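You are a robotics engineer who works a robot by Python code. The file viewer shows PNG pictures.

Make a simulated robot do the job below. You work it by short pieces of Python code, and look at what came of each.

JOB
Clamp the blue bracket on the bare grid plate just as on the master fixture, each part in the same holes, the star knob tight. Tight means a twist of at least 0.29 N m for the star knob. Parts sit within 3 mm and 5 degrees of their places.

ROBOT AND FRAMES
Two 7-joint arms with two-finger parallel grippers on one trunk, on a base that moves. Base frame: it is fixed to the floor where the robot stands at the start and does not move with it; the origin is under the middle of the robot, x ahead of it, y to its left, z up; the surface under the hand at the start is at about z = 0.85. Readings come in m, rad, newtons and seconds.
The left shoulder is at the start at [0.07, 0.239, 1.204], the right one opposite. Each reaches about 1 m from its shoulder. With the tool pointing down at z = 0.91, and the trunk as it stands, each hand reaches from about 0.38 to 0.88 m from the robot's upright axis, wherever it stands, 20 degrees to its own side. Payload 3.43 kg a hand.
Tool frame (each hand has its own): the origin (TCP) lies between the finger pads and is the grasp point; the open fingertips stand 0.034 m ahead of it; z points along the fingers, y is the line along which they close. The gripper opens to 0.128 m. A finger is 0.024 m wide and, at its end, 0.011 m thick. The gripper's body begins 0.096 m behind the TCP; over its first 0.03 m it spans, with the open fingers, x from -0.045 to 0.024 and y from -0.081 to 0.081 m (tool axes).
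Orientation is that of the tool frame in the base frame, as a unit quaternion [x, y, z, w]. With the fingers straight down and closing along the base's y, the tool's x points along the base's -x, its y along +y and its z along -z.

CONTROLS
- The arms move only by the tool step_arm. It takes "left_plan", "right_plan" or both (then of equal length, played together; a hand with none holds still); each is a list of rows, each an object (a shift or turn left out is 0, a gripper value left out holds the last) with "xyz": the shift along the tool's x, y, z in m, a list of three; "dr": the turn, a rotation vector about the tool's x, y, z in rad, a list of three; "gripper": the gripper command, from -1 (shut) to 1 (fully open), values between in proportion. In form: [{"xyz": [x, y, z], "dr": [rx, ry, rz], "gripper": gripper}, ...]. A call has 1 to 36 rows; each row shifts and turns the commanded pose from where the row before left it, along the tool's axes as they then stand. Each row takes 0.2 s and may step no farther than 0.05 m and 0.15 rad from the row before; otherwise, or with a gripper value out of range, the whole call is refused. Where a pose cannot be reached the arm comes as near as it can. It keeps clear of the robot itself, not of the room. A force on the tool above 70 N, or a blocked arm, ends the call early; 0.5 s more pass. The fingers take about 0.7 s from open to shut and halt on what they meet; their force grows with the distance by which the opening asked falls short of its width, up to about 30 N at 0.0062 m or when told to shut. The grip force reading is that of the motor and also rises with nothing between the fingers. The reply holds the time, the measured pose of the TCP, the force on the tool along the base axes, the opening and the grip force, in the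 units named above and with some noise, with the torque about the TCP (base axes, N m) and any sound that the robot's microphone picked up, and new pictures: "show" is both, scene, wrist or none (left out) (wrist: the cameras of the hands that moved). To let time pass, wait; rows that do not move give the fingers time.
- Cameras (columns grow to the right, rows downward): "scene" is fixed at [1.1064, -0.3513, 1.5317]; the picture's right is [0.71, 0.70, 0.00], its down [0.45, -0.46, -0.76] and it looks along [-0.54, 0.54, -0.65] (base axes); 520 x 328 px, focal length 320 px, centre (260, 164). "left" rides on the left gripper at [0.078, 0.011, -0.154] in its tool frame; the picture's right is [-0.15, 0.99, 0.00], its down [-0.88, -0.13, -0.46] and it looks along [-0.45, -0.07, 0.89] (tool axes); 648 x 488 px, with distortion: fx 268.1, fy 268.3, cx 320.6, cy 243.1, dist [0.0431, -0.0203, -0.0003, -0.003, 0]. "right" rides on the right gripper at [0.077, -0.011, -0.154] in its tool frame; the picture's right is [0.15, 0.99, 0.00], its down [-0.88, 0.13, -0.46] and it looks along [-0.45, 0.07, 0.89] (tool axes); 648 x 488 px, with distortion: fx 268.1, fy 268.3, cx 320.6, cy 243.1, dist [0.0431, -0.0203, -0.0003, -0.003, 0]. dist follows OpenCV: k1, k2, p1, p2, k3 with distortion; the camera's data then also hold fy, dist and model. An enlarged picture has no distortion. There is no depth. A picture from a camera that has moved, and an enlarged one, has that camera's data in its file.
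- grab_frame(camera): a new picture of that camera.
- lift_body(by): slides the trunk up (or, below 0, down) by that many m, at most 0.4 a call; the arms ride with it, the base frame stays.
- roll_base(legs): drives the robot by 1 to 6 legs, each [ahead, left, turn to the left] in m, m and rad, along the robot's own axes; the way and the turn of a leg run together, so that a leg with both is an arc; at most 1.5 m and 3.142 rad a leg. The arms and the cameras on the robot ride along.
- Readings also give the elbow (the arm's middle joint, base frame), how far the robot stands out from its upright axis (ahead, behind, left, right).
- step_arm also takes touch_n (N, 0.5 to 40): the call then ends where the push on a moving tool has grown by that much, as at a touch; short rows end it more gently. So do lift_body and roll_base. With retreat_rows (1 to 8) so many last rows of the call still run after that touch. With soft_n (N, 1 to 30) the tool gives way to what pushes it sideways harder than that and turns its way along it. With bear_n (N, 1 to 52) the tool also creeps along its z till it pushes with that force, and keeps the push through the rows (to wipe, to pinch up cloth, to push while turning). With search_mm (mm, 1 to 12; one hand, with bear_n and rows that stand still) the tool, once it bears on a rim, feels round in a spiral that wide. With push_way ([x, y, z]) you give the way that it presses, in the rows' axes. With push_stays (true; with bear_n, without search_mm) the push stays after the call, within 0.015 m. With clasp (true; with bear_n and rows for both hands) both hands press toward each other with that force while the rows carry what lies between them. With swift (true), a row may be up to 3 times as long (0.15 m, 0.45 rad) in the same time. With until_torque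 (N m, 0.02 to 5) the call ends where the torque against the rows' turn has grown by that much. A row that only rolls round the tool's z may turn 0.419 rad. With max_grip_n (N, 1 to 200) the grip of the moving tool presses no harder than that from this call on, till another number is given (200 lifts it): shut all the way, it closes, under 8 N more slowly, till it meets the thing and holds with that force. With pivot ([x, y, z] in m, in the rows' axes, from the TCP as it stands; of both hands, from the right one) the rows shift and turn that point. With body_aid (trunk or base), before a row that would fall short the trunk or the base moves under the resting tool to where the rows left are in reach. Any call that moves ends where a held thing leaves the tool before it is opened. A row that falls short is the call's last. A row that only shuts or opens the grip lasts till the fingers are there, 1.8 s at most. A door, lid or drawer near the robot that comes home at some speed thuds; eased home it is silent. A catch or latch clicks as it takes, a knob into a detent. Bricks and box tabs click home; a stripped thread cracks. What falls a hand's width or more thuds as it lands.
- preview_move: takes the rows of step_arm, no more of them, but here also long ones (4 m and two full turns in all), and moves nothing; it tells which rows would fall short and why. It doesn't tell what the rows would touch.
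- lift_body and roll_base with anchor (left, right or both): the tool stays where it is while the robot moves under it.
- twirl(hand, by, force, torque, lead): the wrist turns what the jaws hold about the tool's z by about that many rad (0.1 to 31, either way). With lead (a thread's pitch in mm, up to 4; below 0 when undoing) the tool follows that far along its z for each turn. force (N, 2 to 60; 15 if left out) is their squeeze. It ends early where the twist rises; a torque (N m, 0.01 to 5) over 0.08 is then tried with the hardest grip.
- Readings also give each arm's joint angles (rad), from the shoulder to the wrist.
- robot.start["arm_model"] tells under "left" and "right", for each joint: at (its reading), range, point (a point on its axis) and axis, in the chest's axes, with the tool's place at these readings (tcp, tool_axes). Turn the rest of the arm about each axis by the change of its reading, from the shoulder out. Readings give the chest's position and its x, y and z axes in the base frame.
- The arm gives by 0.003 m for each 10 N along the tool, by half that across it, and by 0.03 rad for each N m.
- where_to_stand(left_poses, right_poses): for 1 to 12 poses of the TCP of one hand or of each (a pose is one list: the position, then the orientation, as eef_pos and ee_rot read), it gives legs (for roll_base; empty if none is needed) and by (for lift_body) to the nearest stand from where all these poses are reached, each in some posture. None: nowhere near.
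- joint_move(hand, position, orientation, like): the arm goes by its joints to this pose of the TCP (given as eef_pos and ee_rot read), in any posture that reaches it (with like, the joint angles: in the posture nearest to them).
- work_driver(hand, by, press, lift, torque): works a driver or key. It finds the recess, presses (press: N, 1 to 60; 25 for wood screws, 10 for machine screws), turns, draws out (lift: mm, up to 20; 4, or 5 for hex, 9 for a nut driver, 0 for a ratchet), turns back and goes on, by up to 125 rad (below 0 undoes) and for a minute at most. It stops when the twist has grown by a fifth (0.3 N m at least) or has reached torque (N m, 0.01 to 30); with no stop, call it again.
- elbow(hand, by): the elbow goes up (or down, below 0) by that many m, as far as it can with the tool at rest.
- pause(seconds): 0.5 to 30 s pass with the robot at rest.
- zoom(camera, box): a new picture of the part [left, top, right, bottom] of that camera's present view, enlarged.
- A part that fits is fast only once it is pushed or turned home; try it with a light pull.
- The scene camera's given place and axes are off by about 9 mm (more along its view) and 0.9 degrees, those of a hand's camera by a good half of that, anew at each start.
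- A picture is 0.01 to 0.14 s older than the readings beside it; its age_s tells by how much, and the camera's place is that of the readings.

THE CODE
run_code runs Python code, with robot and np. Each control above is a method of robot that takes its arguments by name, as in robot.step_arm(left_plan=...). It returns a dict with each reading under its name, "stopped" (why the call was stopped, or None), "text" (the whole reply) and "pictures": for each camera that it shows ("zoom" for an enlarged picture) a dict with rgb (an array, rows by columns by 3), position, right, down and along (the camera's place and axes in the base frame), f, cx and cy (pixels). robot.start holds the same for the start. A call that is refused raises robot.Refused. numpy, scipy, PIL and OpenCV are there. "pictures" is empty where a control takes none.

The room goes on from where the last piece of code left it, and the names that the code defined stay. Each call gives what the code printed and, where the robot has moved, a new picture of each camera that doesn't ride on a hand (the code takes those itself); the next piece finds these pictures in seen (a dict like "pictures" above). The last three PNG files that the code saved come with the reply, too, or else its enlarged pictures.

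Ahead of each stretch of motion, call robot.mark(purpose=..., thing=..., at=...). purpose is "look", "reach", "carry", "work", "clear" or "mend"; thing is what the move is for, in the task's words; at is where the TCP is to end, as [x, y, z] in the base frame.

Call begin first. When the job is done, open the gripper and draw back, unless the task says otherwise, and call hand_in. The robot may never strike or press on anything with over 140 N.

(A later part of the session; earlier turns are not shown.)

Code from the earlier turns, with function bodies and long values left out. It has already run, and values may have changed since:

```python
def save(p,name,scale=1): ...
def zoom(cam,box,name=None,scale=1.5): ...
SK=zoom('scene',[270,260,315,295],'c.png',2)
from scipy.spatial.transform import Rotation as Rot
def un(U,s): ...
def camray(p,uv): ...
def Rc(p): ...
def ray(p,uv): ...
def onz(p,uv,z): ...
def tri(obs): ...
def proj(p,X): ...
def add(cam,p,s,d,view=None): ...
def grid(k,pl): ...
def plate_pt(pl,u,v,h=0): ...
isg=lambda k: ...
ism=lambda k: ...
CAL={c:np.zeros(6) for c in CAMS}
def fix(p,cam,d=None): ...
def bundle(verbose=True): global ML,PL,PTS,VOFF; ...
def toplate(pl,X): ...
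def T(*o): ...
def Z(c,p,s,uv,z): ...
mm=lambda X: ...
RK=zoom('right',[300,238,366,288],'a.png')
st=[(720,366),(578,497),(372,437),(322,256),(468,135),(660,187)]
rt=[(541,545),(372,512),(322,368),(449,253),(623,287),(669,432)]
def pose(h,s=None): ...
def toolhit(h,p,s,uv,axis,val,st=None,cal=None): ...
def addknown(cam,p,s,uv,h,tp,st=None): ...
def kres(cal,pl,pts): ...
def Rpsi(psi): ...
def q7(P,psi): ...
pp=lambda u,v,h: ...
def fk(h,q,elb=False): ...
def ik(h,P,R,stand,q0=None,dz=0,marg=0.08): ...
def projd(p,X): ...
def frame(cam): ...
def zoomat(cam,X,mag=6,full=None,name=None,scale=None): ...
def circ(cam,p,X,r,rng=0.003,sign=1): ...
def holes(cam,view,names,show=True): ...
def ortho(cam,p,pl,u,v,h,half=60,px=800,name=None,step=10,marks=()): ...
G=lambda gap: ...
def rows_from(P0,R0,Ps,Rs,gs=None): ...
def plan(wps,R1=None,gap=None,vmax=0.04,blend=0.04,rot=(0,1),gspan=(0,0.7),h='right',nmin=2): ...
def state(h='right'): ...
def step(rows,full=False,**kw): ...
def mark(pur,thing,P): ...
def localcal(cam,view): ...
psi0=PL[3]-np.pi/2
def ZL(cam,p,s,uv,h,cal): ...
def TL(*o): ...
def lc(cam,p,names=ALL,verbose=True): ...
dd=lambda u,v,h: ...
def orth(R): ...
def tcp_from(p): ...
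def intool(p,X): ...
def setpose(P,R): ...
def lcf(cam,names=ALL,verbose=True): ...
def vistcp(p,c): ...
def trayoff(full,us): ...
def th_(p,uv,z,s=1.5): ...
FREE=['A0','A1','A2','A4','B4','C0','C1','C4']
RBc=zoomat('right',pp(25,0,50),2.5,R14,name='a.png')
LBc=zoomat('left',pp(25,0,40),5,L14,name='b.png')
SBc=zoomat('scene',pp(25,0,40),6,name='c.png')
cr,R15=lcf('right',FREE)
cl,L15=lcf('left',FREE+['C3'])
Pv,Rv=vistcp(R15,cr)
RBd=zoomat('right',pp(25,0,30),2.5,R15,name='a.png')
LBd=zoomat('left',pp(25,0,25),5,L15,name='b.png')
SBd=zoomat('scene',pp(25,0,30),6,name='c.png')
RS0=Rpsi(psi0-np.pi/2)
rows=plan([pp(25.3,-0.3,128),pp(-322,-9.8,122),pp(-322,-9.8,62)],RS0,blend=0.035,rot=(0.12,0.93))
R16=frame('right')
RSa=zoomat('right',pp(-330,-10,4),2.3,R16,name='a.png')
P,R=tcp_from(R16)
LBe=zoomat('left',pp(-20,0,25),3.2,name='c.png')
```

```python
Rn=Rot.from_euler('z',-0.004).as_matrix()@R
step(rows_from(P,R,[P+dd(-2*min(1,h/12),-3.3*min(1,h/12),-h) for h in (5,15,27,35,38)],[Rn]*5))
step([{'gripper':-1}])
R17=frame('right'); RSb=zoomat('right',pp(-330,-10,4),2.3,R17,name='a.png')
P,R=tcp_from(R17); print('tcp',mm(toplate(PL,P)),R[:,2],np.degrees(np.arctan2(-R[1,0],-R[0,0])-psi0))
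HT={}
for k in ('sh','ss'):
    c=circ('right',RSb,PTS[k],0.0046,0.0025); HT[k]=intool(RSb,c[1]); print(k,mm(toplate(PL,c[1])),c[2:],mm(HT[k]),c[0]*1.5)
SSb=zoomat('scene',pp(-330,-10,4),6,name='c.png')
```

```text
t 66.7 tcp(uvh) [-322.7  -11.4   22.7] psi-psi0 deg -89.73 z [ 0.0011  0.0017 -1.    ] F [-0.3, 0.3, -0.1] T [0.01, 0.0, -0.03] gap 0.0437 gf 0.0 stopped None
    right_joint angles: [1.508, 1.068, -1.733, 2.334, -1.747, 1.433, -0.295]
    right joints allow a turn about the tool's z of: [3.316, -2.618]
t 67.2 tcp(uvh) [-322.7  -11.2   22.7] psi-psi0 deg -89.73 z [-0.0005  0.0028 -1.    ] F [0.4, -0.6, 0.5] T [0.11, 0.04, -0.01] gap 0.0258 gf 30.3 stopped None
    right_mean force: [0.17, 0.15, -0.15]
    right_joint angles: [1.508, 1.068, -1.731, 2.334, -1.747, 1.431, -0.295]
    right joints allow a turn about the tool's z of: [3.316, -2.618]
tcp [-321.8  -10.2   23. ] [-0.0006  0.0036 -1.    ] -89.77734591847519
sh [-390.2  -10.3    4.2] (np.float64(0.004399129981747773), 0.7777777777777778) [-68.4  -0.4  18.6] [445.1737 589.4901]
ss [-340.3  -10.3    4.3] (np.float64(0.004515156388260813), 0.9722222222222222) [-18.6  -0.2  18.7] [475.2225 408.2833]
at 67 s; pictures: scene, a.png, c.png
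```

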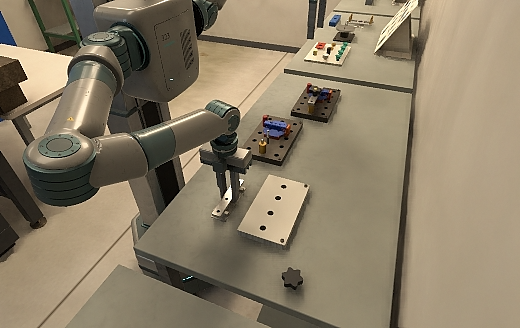

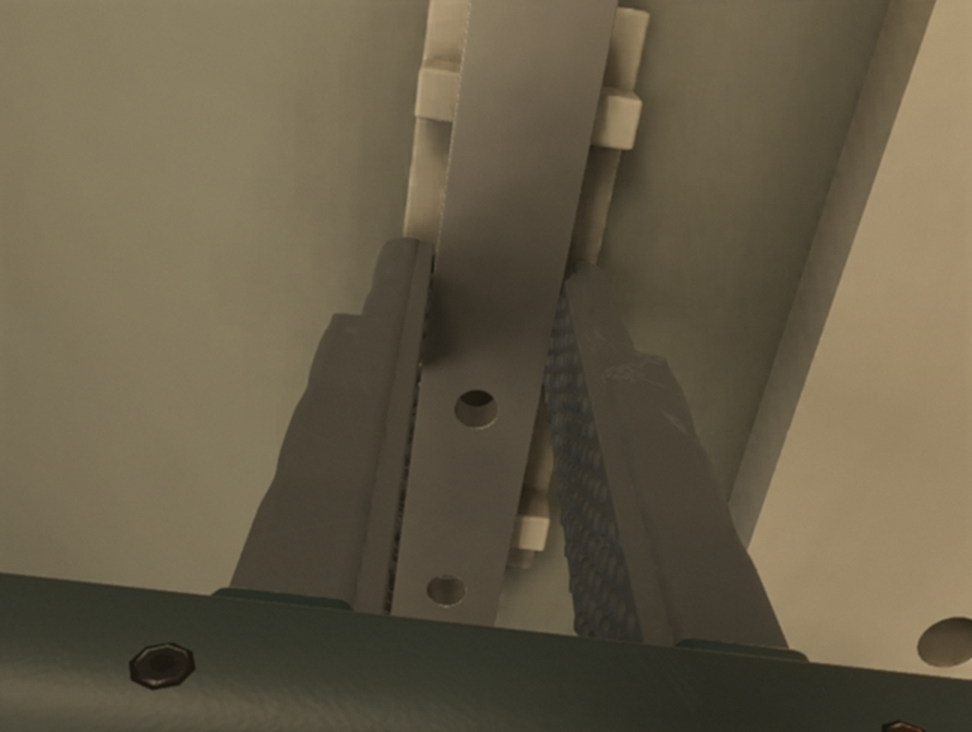

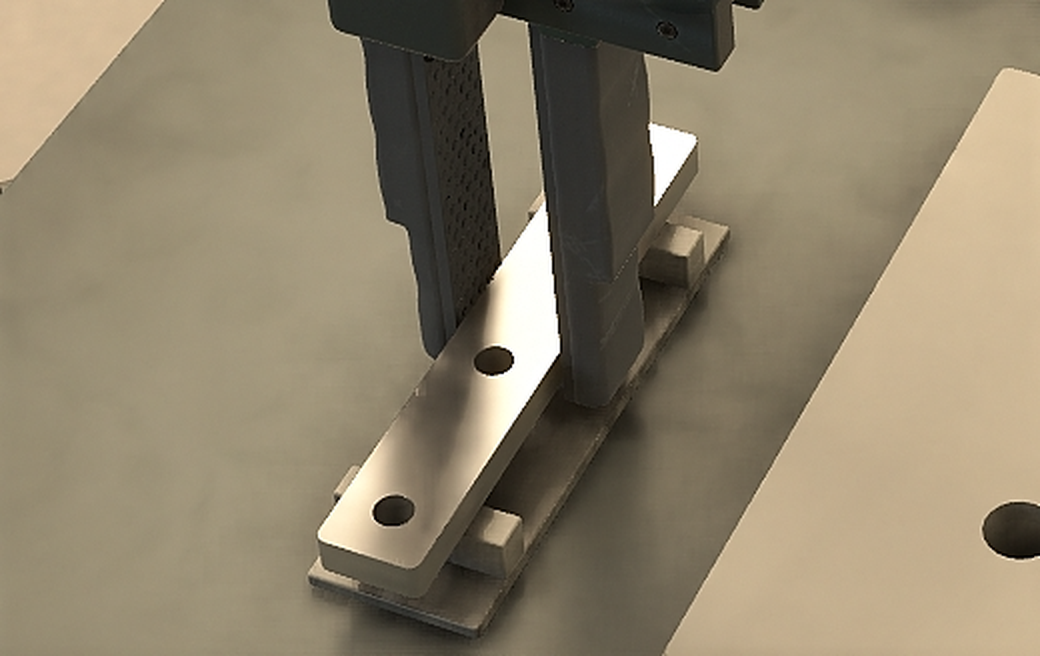

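```python
Rst=R.copy()
setpose(pp(-323.5,-10,23.3),Rst)
mark('carry','strap',pp(-31.4,0,64.5))
rows=plan([pp(-323.5,-10,118),pp(-31.4,0,118),pp(-31.4,0,93)],Rst,blend=0.05)
rows=[dict(xyz=[0,0,-0.005])]+rows; rows[1]['xyz'][2]+=0.005
print(len(rows),robot.preview_move(right_plan=rows)['text'])
step(rows)
FREE=['A0','A1','A2','A4','B4','C0','C1','C2','C3','C4']
cr,R18=lcf('right',FREE); cl,L18=lcf('left',FREE)
Pv,Rv=vistcp(R18,cr); print('visual tcp',mm(toplate(PL,Pv)),Rv[:,2],np.degrees(np.arctan2(-Rv[1,0],-Rv[0,0])-psi0))
for k in HT: print(k,mm(toplate(PL,Pv+Rv@HT[k])))
RSc=zoomat('right',pp(-40,0,70),2.3,R18,name='a.png')
LSc=zoomat('left',pp(-30,0,60),3,L18,name='b.png')
SSc=zoomat('scene',pp(-50,0,50),6,name='c.png')
```

```text
13 every row is in reach
t 71.1 tcp(uvh) [-31.    0.3  91.5] psi-psi0 deg -89.73 z [-0.0017  0.0011 -1.    ] F [-0.5, 0.0, -3.3] T [0.05, 0.0, 0.01] gap 0.0258 gf 29.8 stopped None
    right_joint angles: [1.628, 0.297, -1.637, 2.112, -1.555, 1.497, 0.237]
    right joints allow a turn about the tool's z of: [2.793, -3.142]
right ['A1', 'A2', 'B4', 'C1', 'C4'] [-0.0022  0.0003  0.0008 -0.0006 -0.0006  0.0004] max res mm 0.044320590485043
left ['A0', 'A1', 'A2', 'A4', 'B4', 'C0', 'C1', 'C3', 'C4'] [ 0.0002  0.0004 -0.0003  0.0004 -0.0003  0.0015] max res mm 0.045910706504655015
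visual tcp [-31.   -0.6  93.8] [ 0.0008  0.0013 -1.    ] -89.77113937692583
sh [-99.3  -0.7  75.1]
ss [-49.5  -0.7  75.1]
at 71 s; pictures: scene, a.png, b.png, c.png
```

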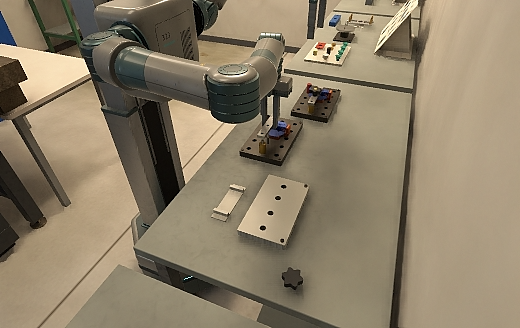

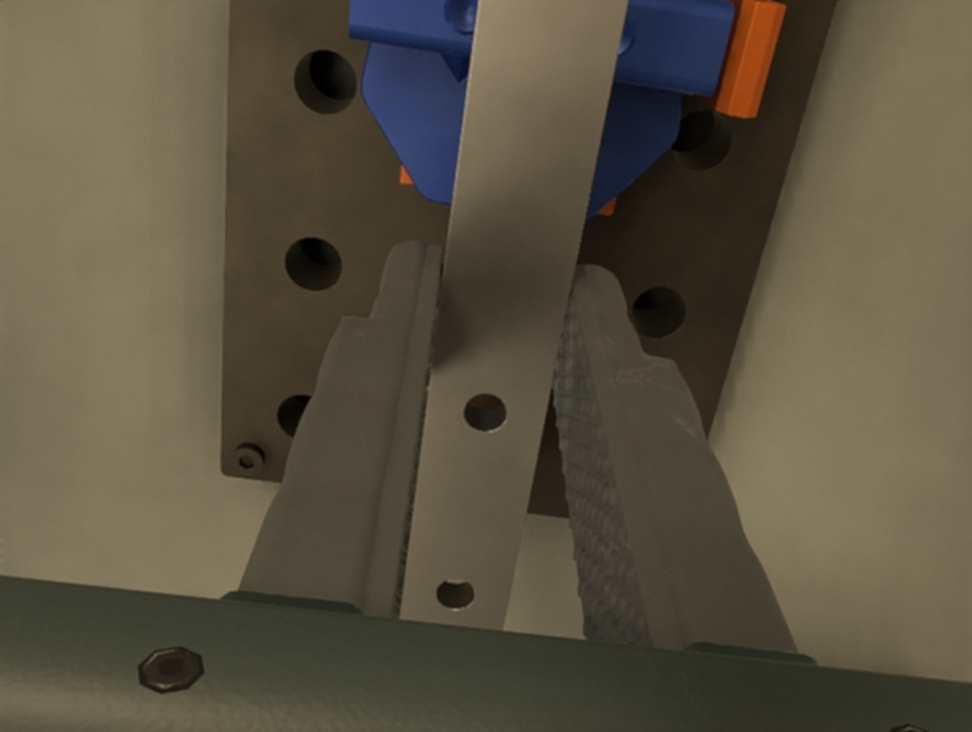

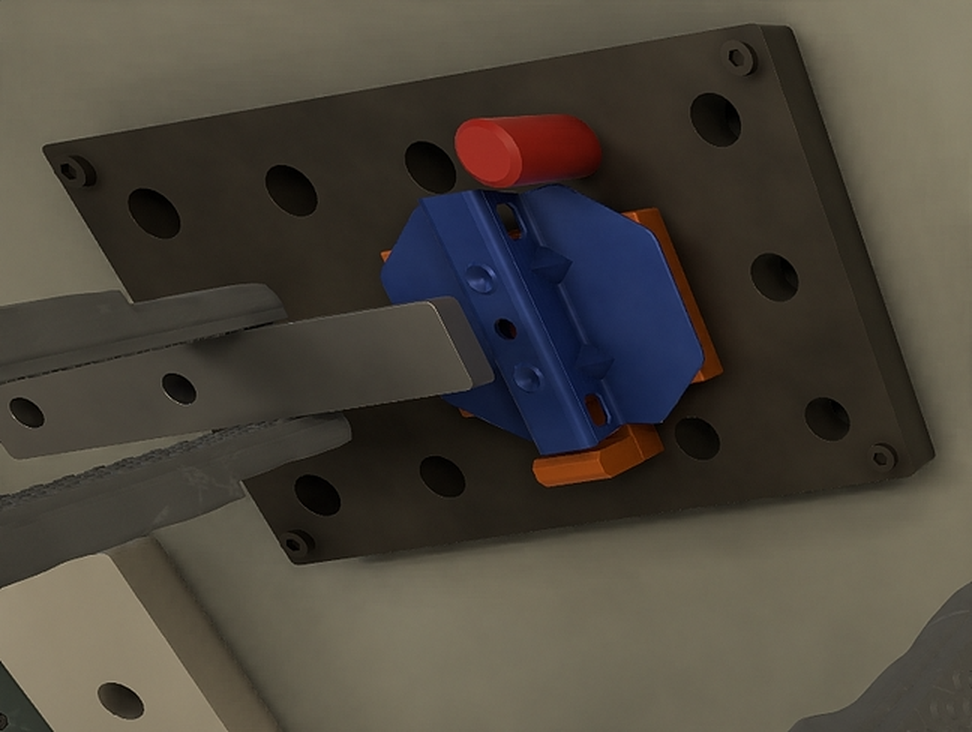

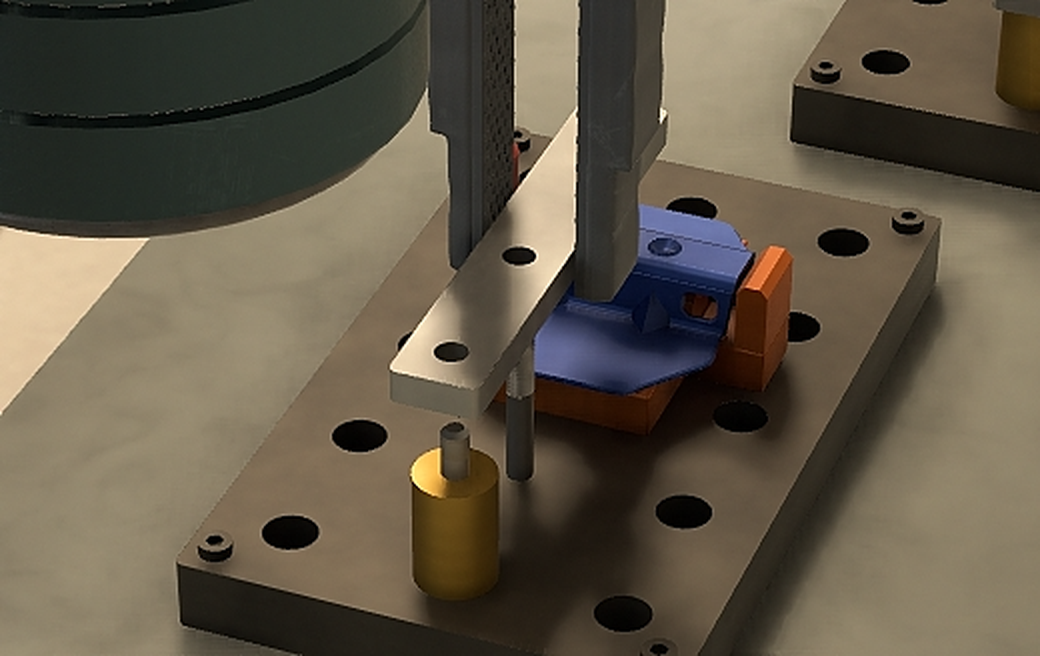

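```python
cs=CAL['scene']
print('ss',TL(('right',RSc,1.5,(485.5,412),cr),('left',LSc,1.5,(178.5,388),cl),('scene',SSc,2,(519,256),cs)))
print('sh',TL(('right',RSc,1.5,(455,593.5),cr),('left',LSc,1.5,(26,412),cl),('scene',SSc,2,(451,351.5),cs)))
cl2=lc('left',LBe,FREE)
print('pin',TL(('left',LBe,1.5,(114,426),cl2),('scene',SSc,2,(454.5,428),cs)))
print('stud',TL(('left',LBe,1.5,(260,403),cl2),('scene',SBd,2,(429.5,397),cs)))
```

```text
ss (array([-50.2,  -0.6,  74. ]), [0.2, 0.2, 0.1])
sh (array([-100.1,   -0.6,   74.2]), [0.1, 0.1, 0.0])
left ['A2', 'A4', 'B4', 'C3'] [-0.0004 -0.0002  0.0001  0.0006 -0.0005 -0.0001]
pin (array([-100.4,    0.3,   49.7]), [0.1, 0.1])
stud (array([-49.8,  -0.1,  52.9]), [0.0, 0.0])
at 71 s; pictures: none, as the robot has not moved
```

```python
P=Pv
step(rows_from(P,Rv,[P+dd(-0.1,0.7,-h) for h in (3,7,10,12,14,16,19,23,26,29,31)],[Rv]*11),touch_n=8)
cr,R19=lcf('right',FREE); cl,L19=lcf('left',FREE)
Pv,Rv=vistcp(R19,cr); print('visual tcp',mm(toplate(PL,Pv)),Rv[:,2],np.degrees(np.arctan2(-Rv[1,0],-Rv[0,0])-psi0))
for k in HT: print(k,mm(toplate(PL,Pv+Rv@HT[k])))
RSd=zoomat('right',pp(-40,0,50),2.3,R19,name='a.png')
LSd=zoomat('left',pp(-30,0,45),3,L19,name='b.png')
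SSd=zoomat('scene',pp(-50,0,50),6,name='c.png')
```

```text
t 73.6 tcp(uvh) [-30.9  -0.5  64.3] psi-psi0 deg -89.73 z [-0.0005  0.0028 -1.    ] F [-1.2, 1.1, -0.4] T [-0.06, 0.02, 0.02] gap 0.0258 gf 30.0 stopped None
    right_joint angles: [1.581, 0.297, -1.672, 2.107, -1.618, 1.477, 0.236]
    right joints allow a turn about the tool's z of: [2.793, -3.142]
right ['A1', 'A2', 'C4'] [-0.001   0.0007  0.0002 -0.0003 -0.0005  0.0001] max res mm 0.00788167743492022
left ['A0', 'A1', 'A2', 'A4', 'B4', 'C1', 'C3', 'C4'] [ 0.0002  0.0002 -0.0002  0.0001 -0.0003  0.0015] max res mm 0.02688115810327691
visual tcp [-31.9   0.8  64.6] [-0.0021  0.0032 -1.    ] -89.78733151473703
sh [-100.2    0.6   45.7]
ss [-50.4   0.6  45.8]
at 74 s; pictures: scene, a.png, b.png, c.png
```

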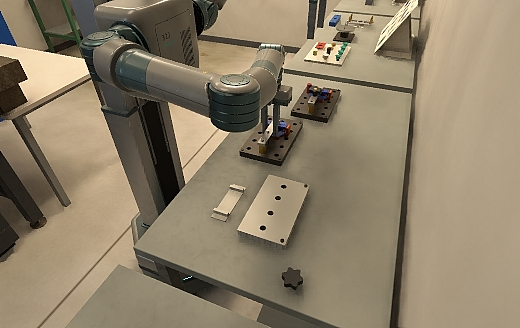

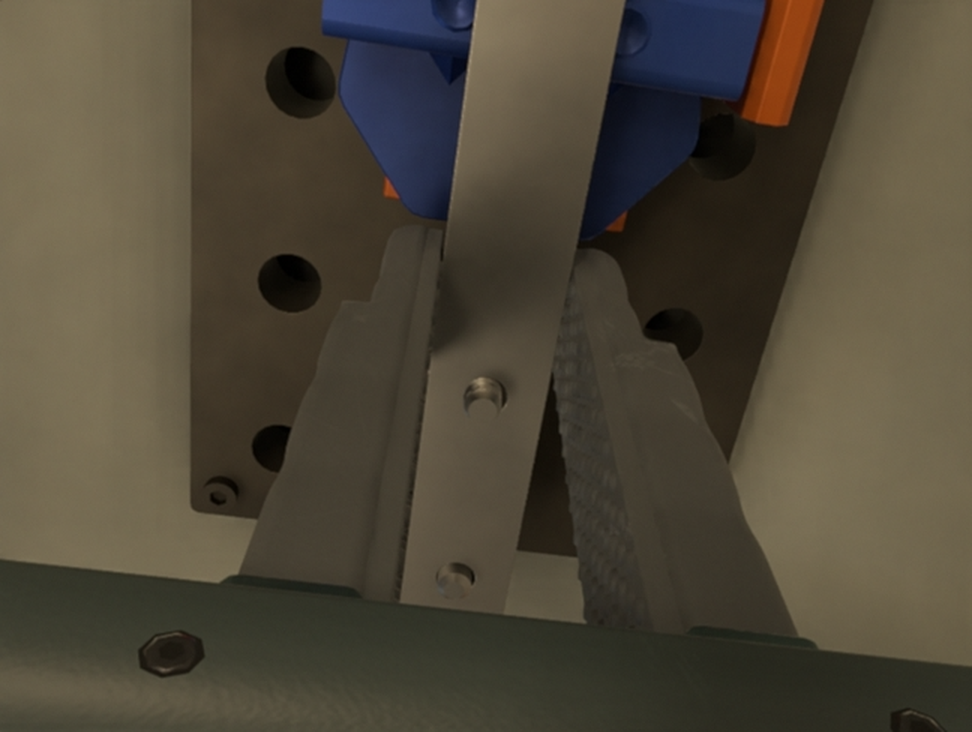

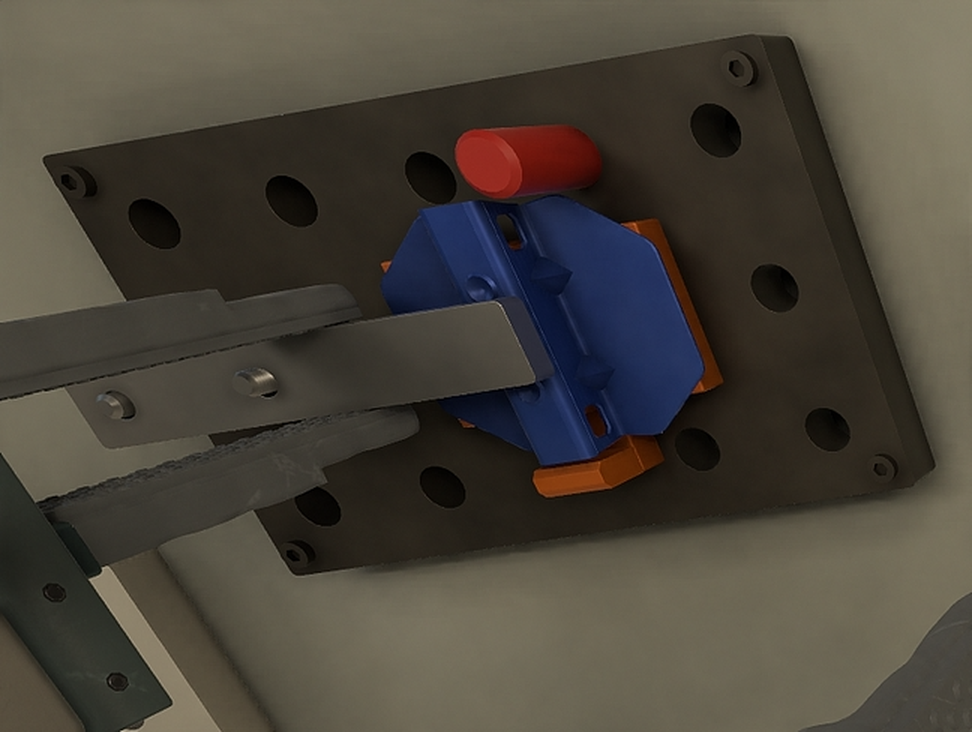

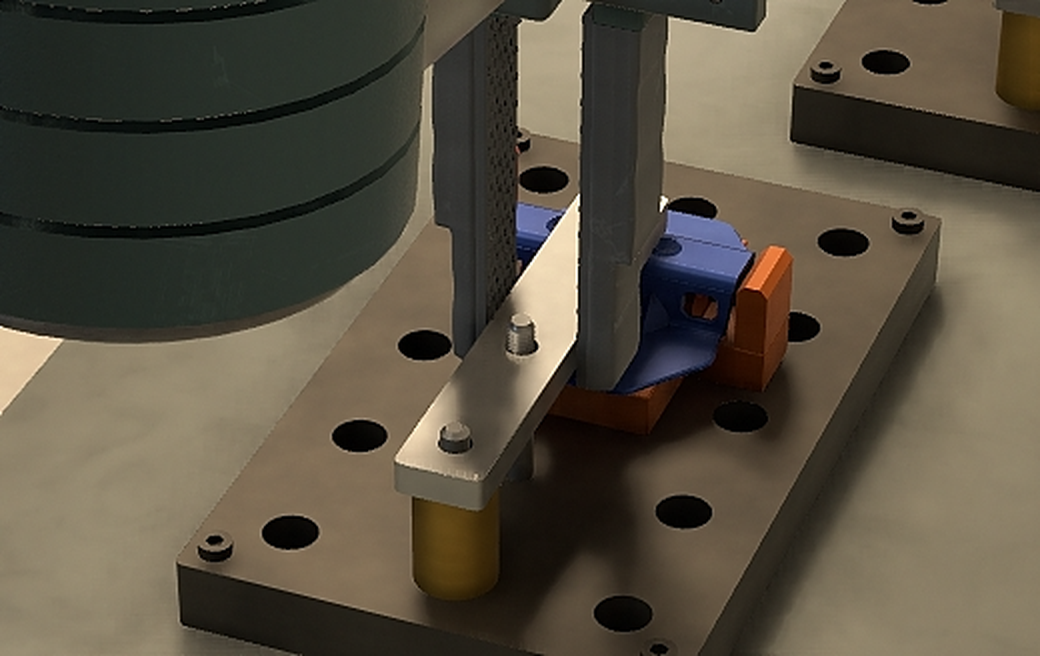

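```python
mark('clear','strap',pp(-31.5,0,120))
step([{'gripper':G(0.062)}])
setpose(pp(-31.2,0.2,63),Rv)
kt=np.array([T(('scene',SK,2,a),('right',RK,1.5,b))[0] for a,b in zip(st,rt)]); KC=kt.mean(0); ku=toplate(PL,KC)*1000; print(ku)
RK0=Rpsi(np.radians(-34.6))
mark('reach','star knob',pp(ku[0],ku[1],25))
rows=plan([pp(-31.2,0.2,125),pp(ku[0],ku[1],110),pp(ku[0],ku[1],62)],RK0,blend=0.035,rot=(0.1,0.9))
print(len(rows),robot.preview_move(right_plan=rows)['text'])
step(rows)
R20=frame('right'); RKa=zoomat('right',KC,3.5,R20,name='a.png')
P,R=tcp_from(R20); print('tcp',mm(toplate(PL,P)),R[:,2],np.degrees(np.arctan2(-R[1,0],-R[0,0])))
SKa=zoomat('scene',KC+[0,0,0.01],5,name='b.png')
LSe=zoomat('left',pp(-30,0,45),3,name='c.png')
```

```text
t 74.4 tcp(uvh) [-32.2   1.4  62.6] psi-psi0 deg -89.73 z [-0.0005  0.0028 -1.    ] F [-0.4, 0.7, 0.6] T [0.0, -0.03, 0.0] gap 0.0616 gf 0.1 stopped None
    right_mean force: [-0.23, 0.24, 0.35]
    right_joint angles: [1.58, 0.297, -1.674, 2.107, -1.62, 1.477, 0.236]
    right joints allow a turn about the tool's z of: [2.793, -3.142]
[-501.9296  234.1641    6.7033]
17 every row is in reach
t 79.2 tcp(uvh) [-502.8  233.8   56.7] psi-psi0 deg -56.60 z [ 0.0013 -0.0025 -1.    ] F [-0.1, 0.1, 0.8] T [-0.01, 0.01, 0.03] gap 0.0616 gf 0.1 stopped None
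    right_joint angles: [1.569, 0.932, -1.662, 1.316, -1.553, 1.48, -1.77]
    right joints allow a turn about the tool's z of: [4.712, -1.222]
tcp [-502.8  233.9   58.9] [ 0.002  -0.0019 -1.    ] -34.79256586550072
at 79 s; pictures: scene, a.png, b.png, c.png
```

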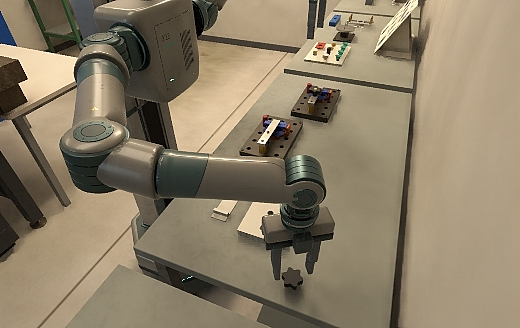

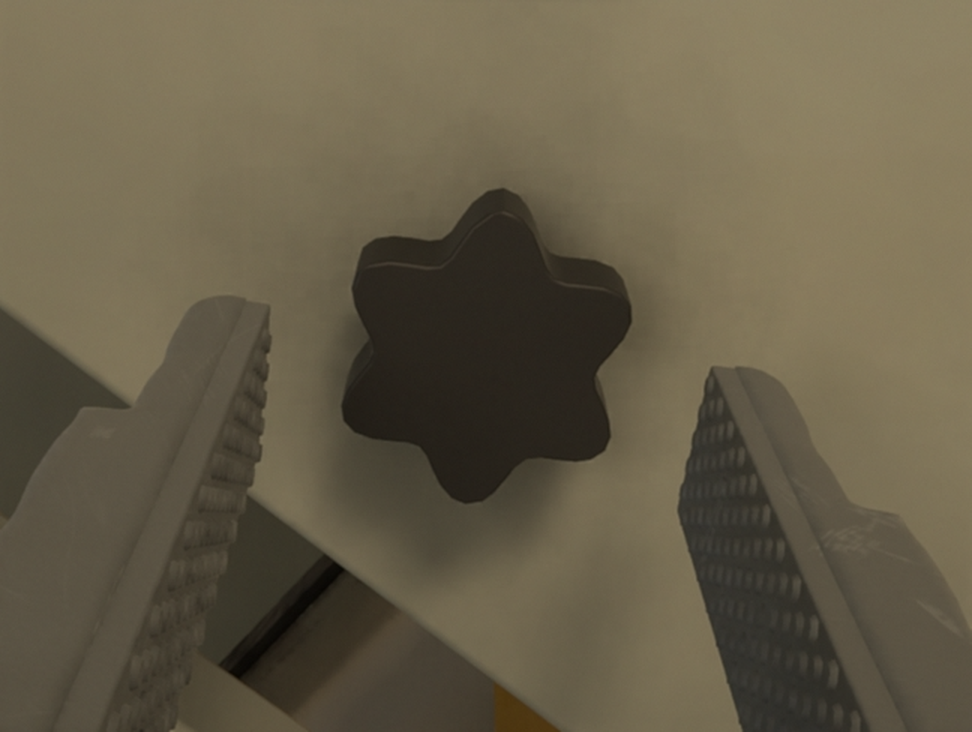

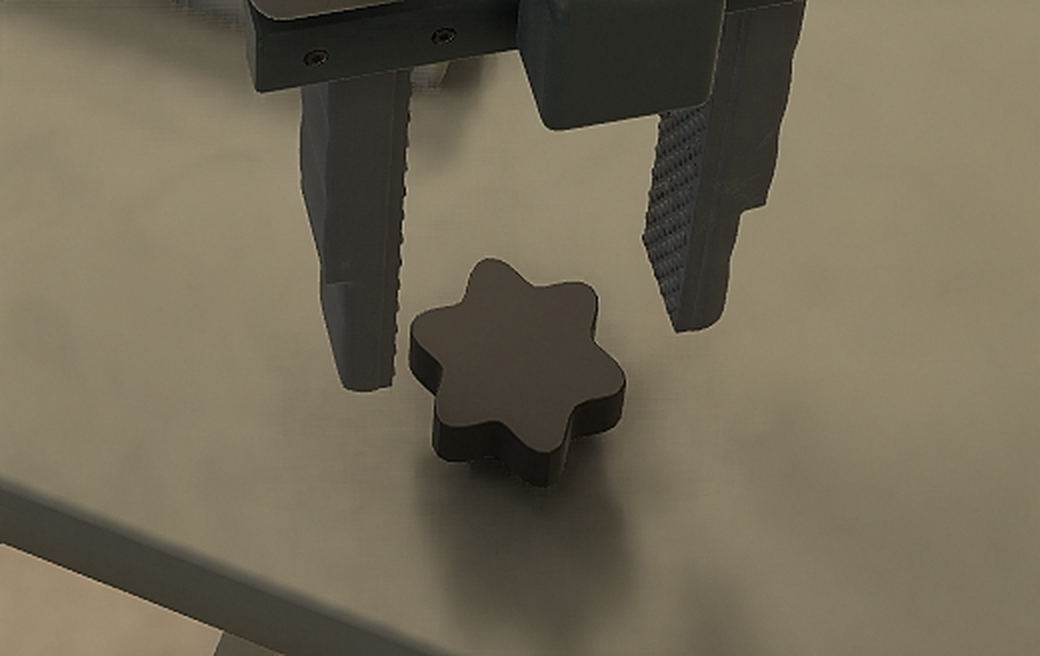

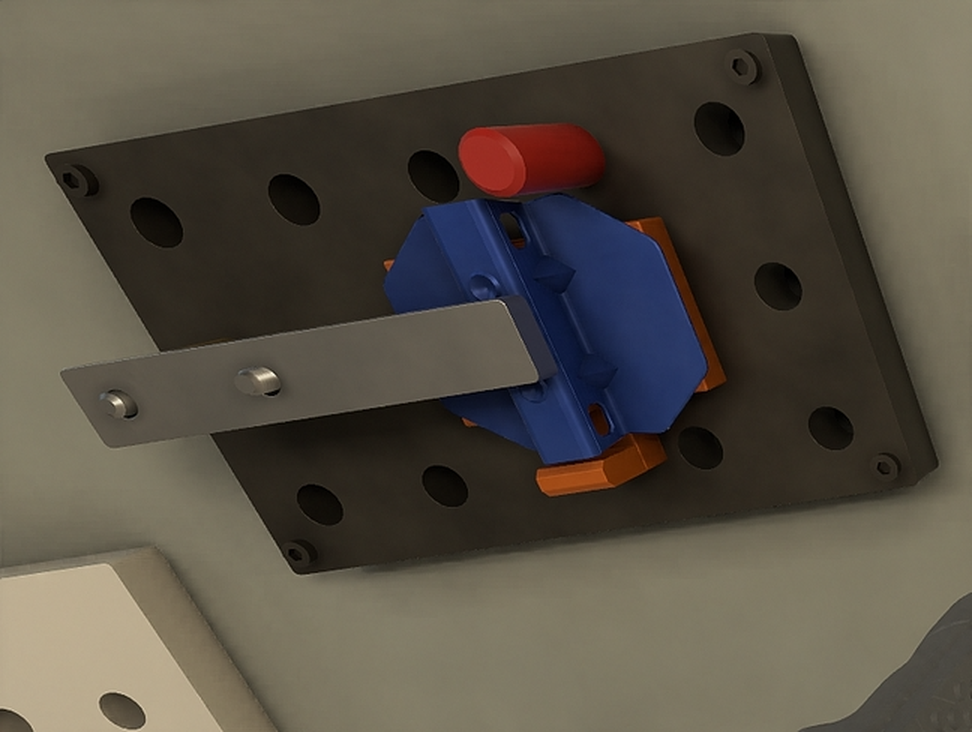

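```python
tips=[(502,210),(628,303),(604,451),(469,503),(346,422),(357,272)]
vals=[(553,281),(596,374),(525,459),(417,444),(372,343),(443,267)]
for z in (49,51,53):
    for K in (tips,vals):
        A=np.array([th_(RKa,uv,z) for uv in K]); c=A.mean(0); d=A-c
        print(z,c,np.hypot(d[:,0],d[:,1]).round(1),np.degrees(np.arctan2(d[:,1],d[:,0])).round(1))
print([th_(RKa,uv,34) for uv in [(269,305),(712,366),(679,515)]])
# scene: finger tips against knob
for uv,tp in [((643,238),(-0.012,0.031,0.034)),((676,333),(0.012,0.031,0.034)),((392,385),(0.012,-0.031,0.034))]:
    for sx in (1,-1): print(uv,proj(fix(SKa,'scene'),P+R@(np.array(tp)*[sx,1,1]))*2+0.5)
```

```text
49 [ 1.9667  0.4333 49.    ] [24.  23.7 24.  23.9 23.7 23.9] [  -2.5   57.5  119.3  177.4 -122.3  -60.9]
49 [ 2.0833  0.4167 49.    ] [16.5 17.3 17.4 17.1 17.5 16.4] [  30.1   87.6  149.6 -150.2  -87.7  -30.5]
51 [ 1.2333  0.5667 51.    ] [24.2 24.  24.2 24.2 24.  24.2] [  -2.3   57.5  119.2  177.5 -122.3  -60.9]
51 [ 1.35    0.5333 51.    ] [16.7 17.5 17.6 17.4 17.6 16.6] [  30.1   87.5  149.7 -150.2  -87.6  -30.6]
53 [ 0.5167  0.7    53.    ] [24.4 24.2 24.5 24.3 24.2 24.4] [  -2.3   57.5  119.1  177.4 -122.2  -61.2]
53 [ 0.6333  0.6667 53.    ] [16.9 17.6 17.7 17.5 17.9 16.7] [  29.9   87.5  149.8 -150.4  -87.5  -30.5]
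[array([ 11.7, -31.6,  34. ]), array([11.8, 31.7, 34. ]), array([-12.2,  32.1,  34. ])]
(643, 238) [673.8903 335.1817]
(643, 238) [641.0737 239.1559]
(676, 333) [641.0737 239.1559]
(676, 333) [673.8903 335.1817]
(392, 385) [369.5557 288.1615]
(392, 385) [395.6    386.7094]
at 79 s; pictures: none, as the robot has not moved
```

```python
step([dict(xyz=[0.0007,0.0002,0.005],dr=[0,0,-0.008]),dict(xyz=[0.0006,0.0002,0.010],dr=[0,0,-0.008]),dict(xyz=[0,0,0.010]),dict(xyz=[0,0,0.006]),dict(xyz=[0,0,0.002])])
R21=frame('right'); RKb=zoomat('right',KC,3.5,R21,name='a.png')
SKb=zoomat('scene',KC+[0,0,0.01],5,name='b.png')
```

```text
t 80.7 tcp(uvh) [-500.5  233.3   27.6] psi-psi0 deg -55.62 z [-0.0031 -0.0032 -1.    ] F [0.3, 0.0, -0.9] T [-0.02, 0.0, -0.02] gap 0.0616 gf 0.1 stopped None
    right_joint angles: [1.52, 0.927, -1.665, 1.312, -1.569, 1.433, -1.782]
    right joints allow a turn about the tool's z of: [4.712, -1.222]
at 81 s; pictures: scene, a.png, b.png
```

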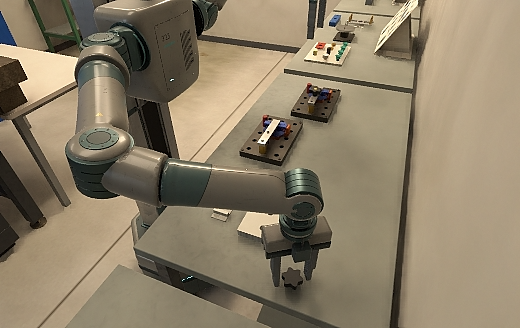

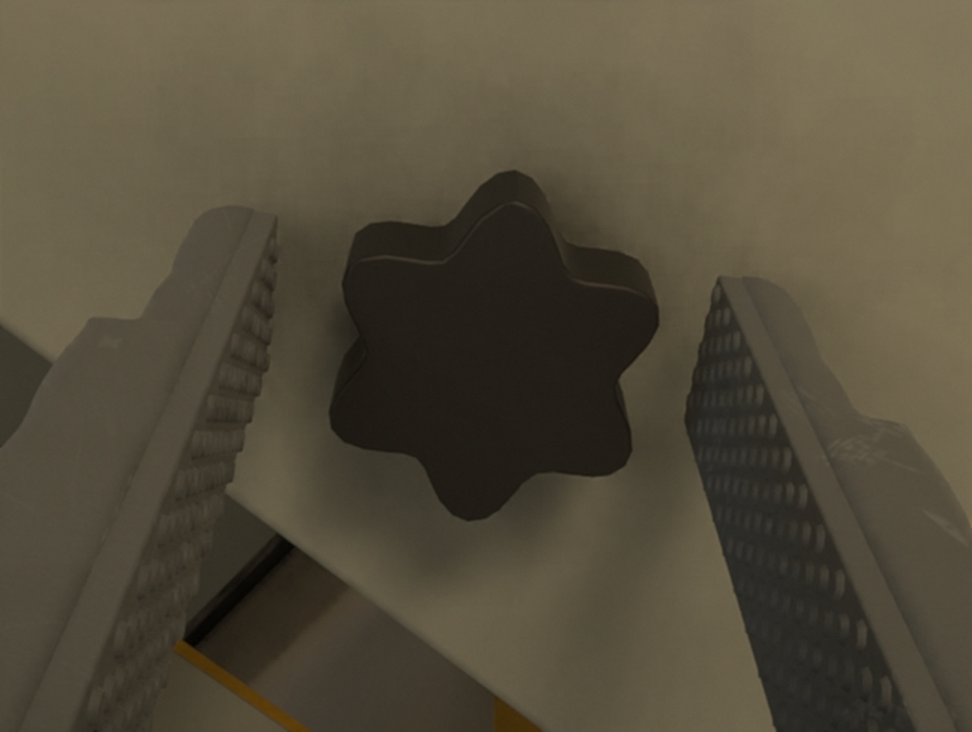

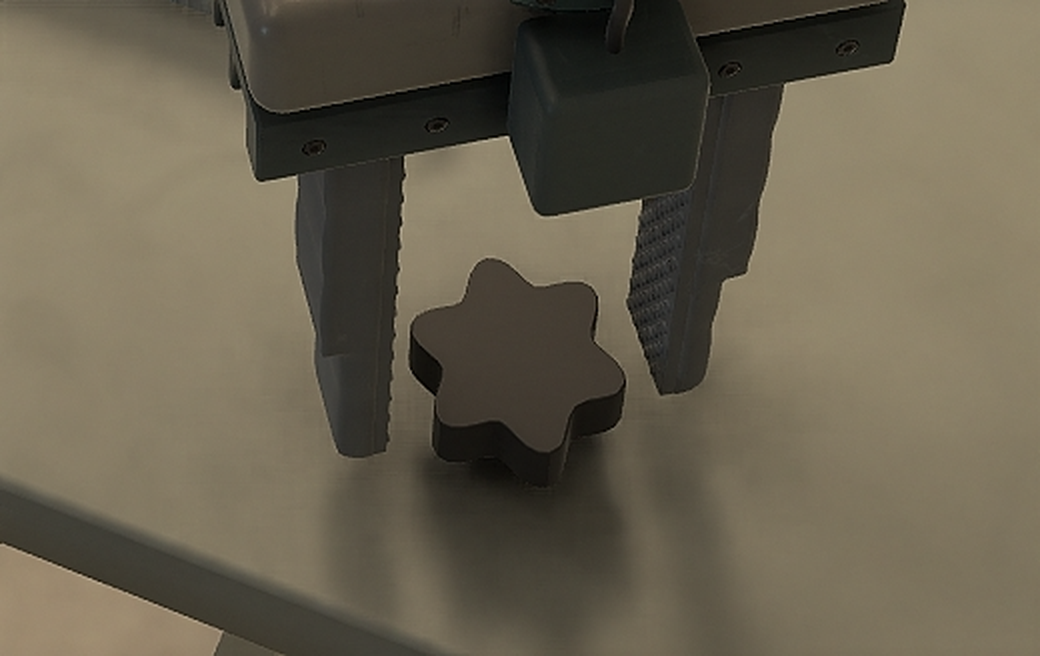

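```python
tips=[(516,202),(655,306),(624,467),(469,521),(335,432),(350,265)]
for z in (17,19,21):
    A=np.array([th_(RKb,uv,z) for uv in tips]); c=A.mean(0); d=A-c
    print(z,c,np.hypot(d[:,0],d[:,1]).round(1),np.degrees(np.arctan2(d[:,1],d[:,0])).round(1))
c=np.array([th_(RKb,uv,19) for uv in tips]).mean(0)
assert abs(c[0])<1.0 and abs(c[1])<1.5
step([{'gripper':-1}])
R22=frame('right'); RKc=zoomat('right',KC,3.5,R22,name='a.png')
SKc=zoomat('scene',KC+[0,0,0.01],5,name='b.png')
P,R=tcp_from(R22); print('tcp',mm(toplate(PL,P)),R[:,2],np.degrees(np.arctan2(-R[1,0],-R[0,0])))
```

```text
17 [-0.0167  0.4333 17.    ] [23.6 23.4 23.7 23.7 23.4 23.8] [  -1.1   58.5  120.3  179.1 -121.6  -59.3]
19 [-0.8667  0.5833 19.    ] [23.9 23.7 24.  23.9 23.7 24. ] [  -0.9   58.5  120.4  179.2 -121.6  -59.3]
21 [-1.7833  0.7333 21.    ] [24.1 23.9 24.3 24.2 24.  24.2] [  -1.    58.3  120.2  179.1 -121.7  -59.3]
t 81.7 tcp(uvh) [-500.7  233.2   27.4] psi-psi0 deg -55.62 z [-0.005  -0.0027 -1.    ] F [0.3, 0.1, 0.3] T [0.05, -0.01, 0.01] gap 0.0404 gf 30.2 stopped None
    right_mean force: [0.02, 0.01, 0.22]
    right_joint angles: [1.52, 0.925, -1.665, 1.309, -1.567, 1.433, -1.784]
    right joints allow a turn about the tool's z of: [4.712, -1.222]
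tcp [-501.6  233.7   28.8] [-0.0014 -0.0034 -1.    ] -33.83078766991833
at 82 s; pictures: scene, a.png, b.png
```

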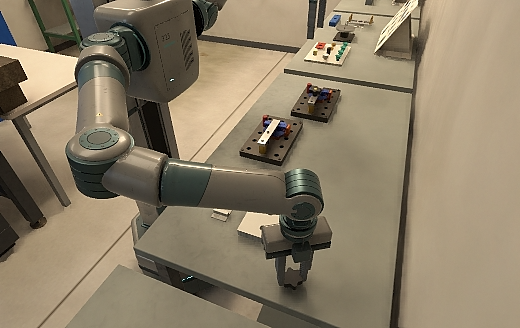

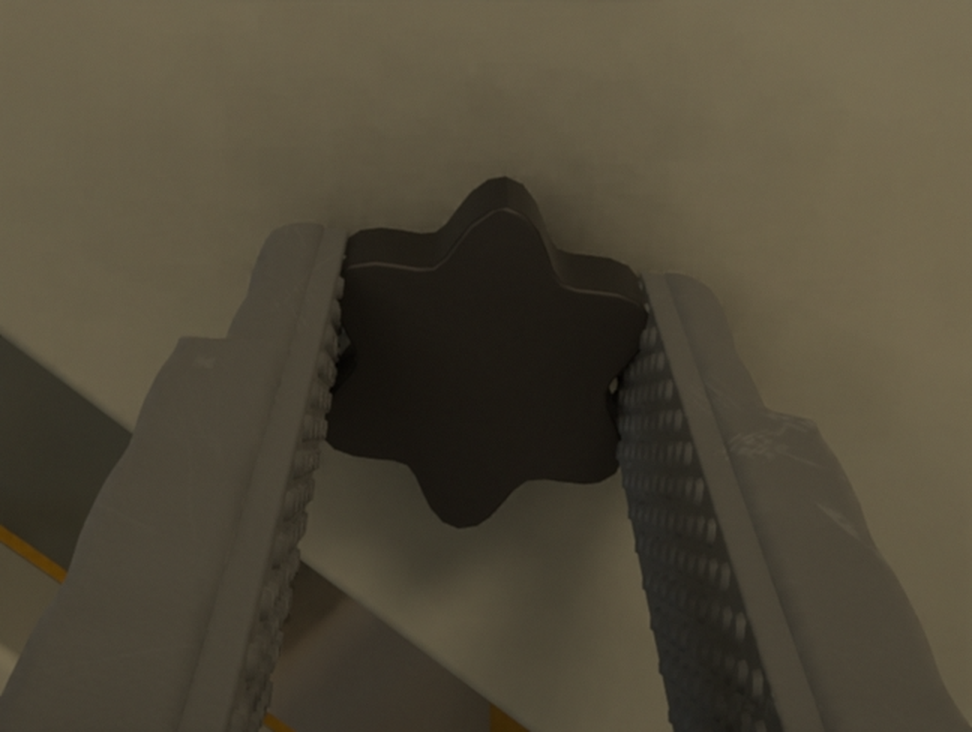

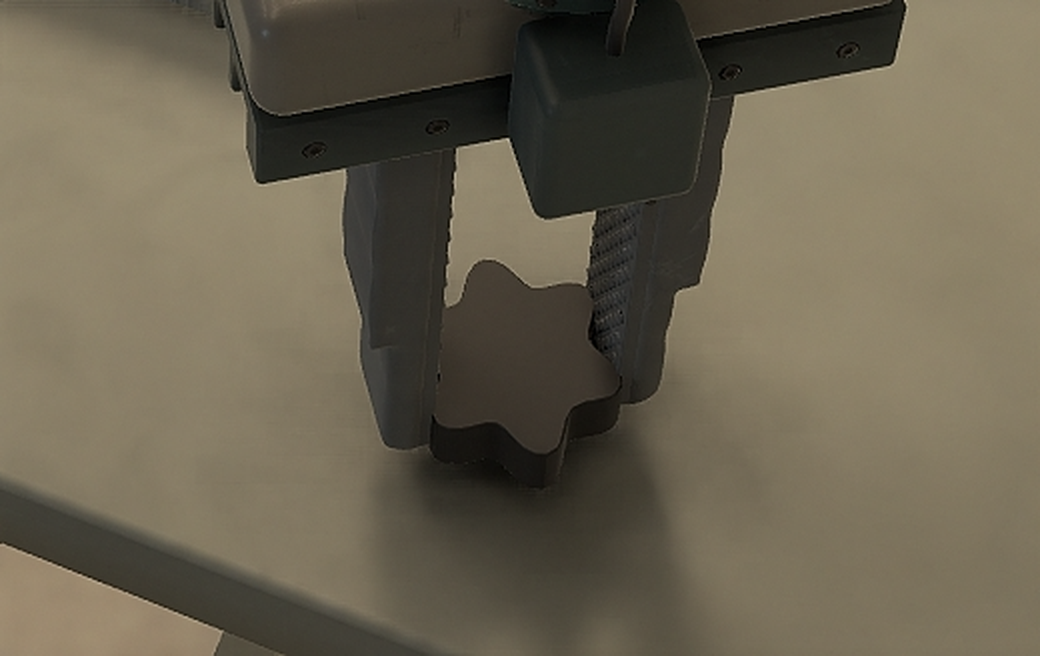

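```python
print([th_(RKc,uv,19) for uv in [(508,209),(461,528)]])
setpose(pp(-501.3,233.6,27),Rpsi(np.radians(-33.8)))
RK1=Rpsi(psi0+1.1)
mark('carry','star knob',pp(-50,0,101))
rows=plan([pp(-501.3,233.6,132),pp(-50,0,142),pp(-50,0,114)],RK1,blend=0.05,rot=(0.05,0.93))
rows=[dict(xyz=[0,0,-0.005])]+rows; rows[1]['xyz'][2]+=0.005
print(len(rows),robot.preview_move(right_plan=rows)['text'])
step(rows)
cr,R23=lcf('right',FREE); cl,L23=lcf('left',FREE)
Pv,Rv=vistcp(R23,cr); print('visual tcp',mm(toplate(PL,Pv)),Rv[:,2],np.degrees(np.arctan2(-Rv[1,0],-Rv[0,0])-psi0))
RKd=zoomat('right',pp(-50,0,90),3,R23,name='a.png')
LKd=zoomat('left',pp(-50,0,70),6,L23,name='b.png')
SKd=zoomat('scene',pp(-50,0,65),6,name='c.png')
```

```text
[array([22.8, -0.2, 19. ]), array([-24.9,   0.4,  19. ])]
19 every row is in reach
t 86.7 tcp(uvh) [-49.1  -1.2 112.1] psi-psi0 deg 62.91 z [-0.0001 -0.0028 -1.    ] F [-0.7, -0.1, 0.5] T [0.03, -0.03, 0.02] gap 0.0404 gf 29.6 stopped None
    right_joint angles: [1.623, 0.342, -1.573, 2.145, -1.524, 1.559, -2.438]
    right joints allow a turn about the tool's z of: [5.411, -0.524]
right ['A0', 'A1', 'A2', 'C0'] [ 0.0006  0.0007 -0.0003 -0.0008  0.0006  0.0014] max res mm 0.012588451290078715
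left ['A0', 'A1', 'A2', 'A4', 'B4', 'C0', 'C1', 'C3', 'C4'] [ 0.0002  0.0001 -0.0004 -0.0003  0.0007  0.001 ] max res mm 0.027257502706620543
visual tcp [-51.   -1.9 113.5] [-0.0016 -0.0011 -1.    ] 62.84789302941816
at 87 s; pictures: scene, a.png, b.png, c.png
```

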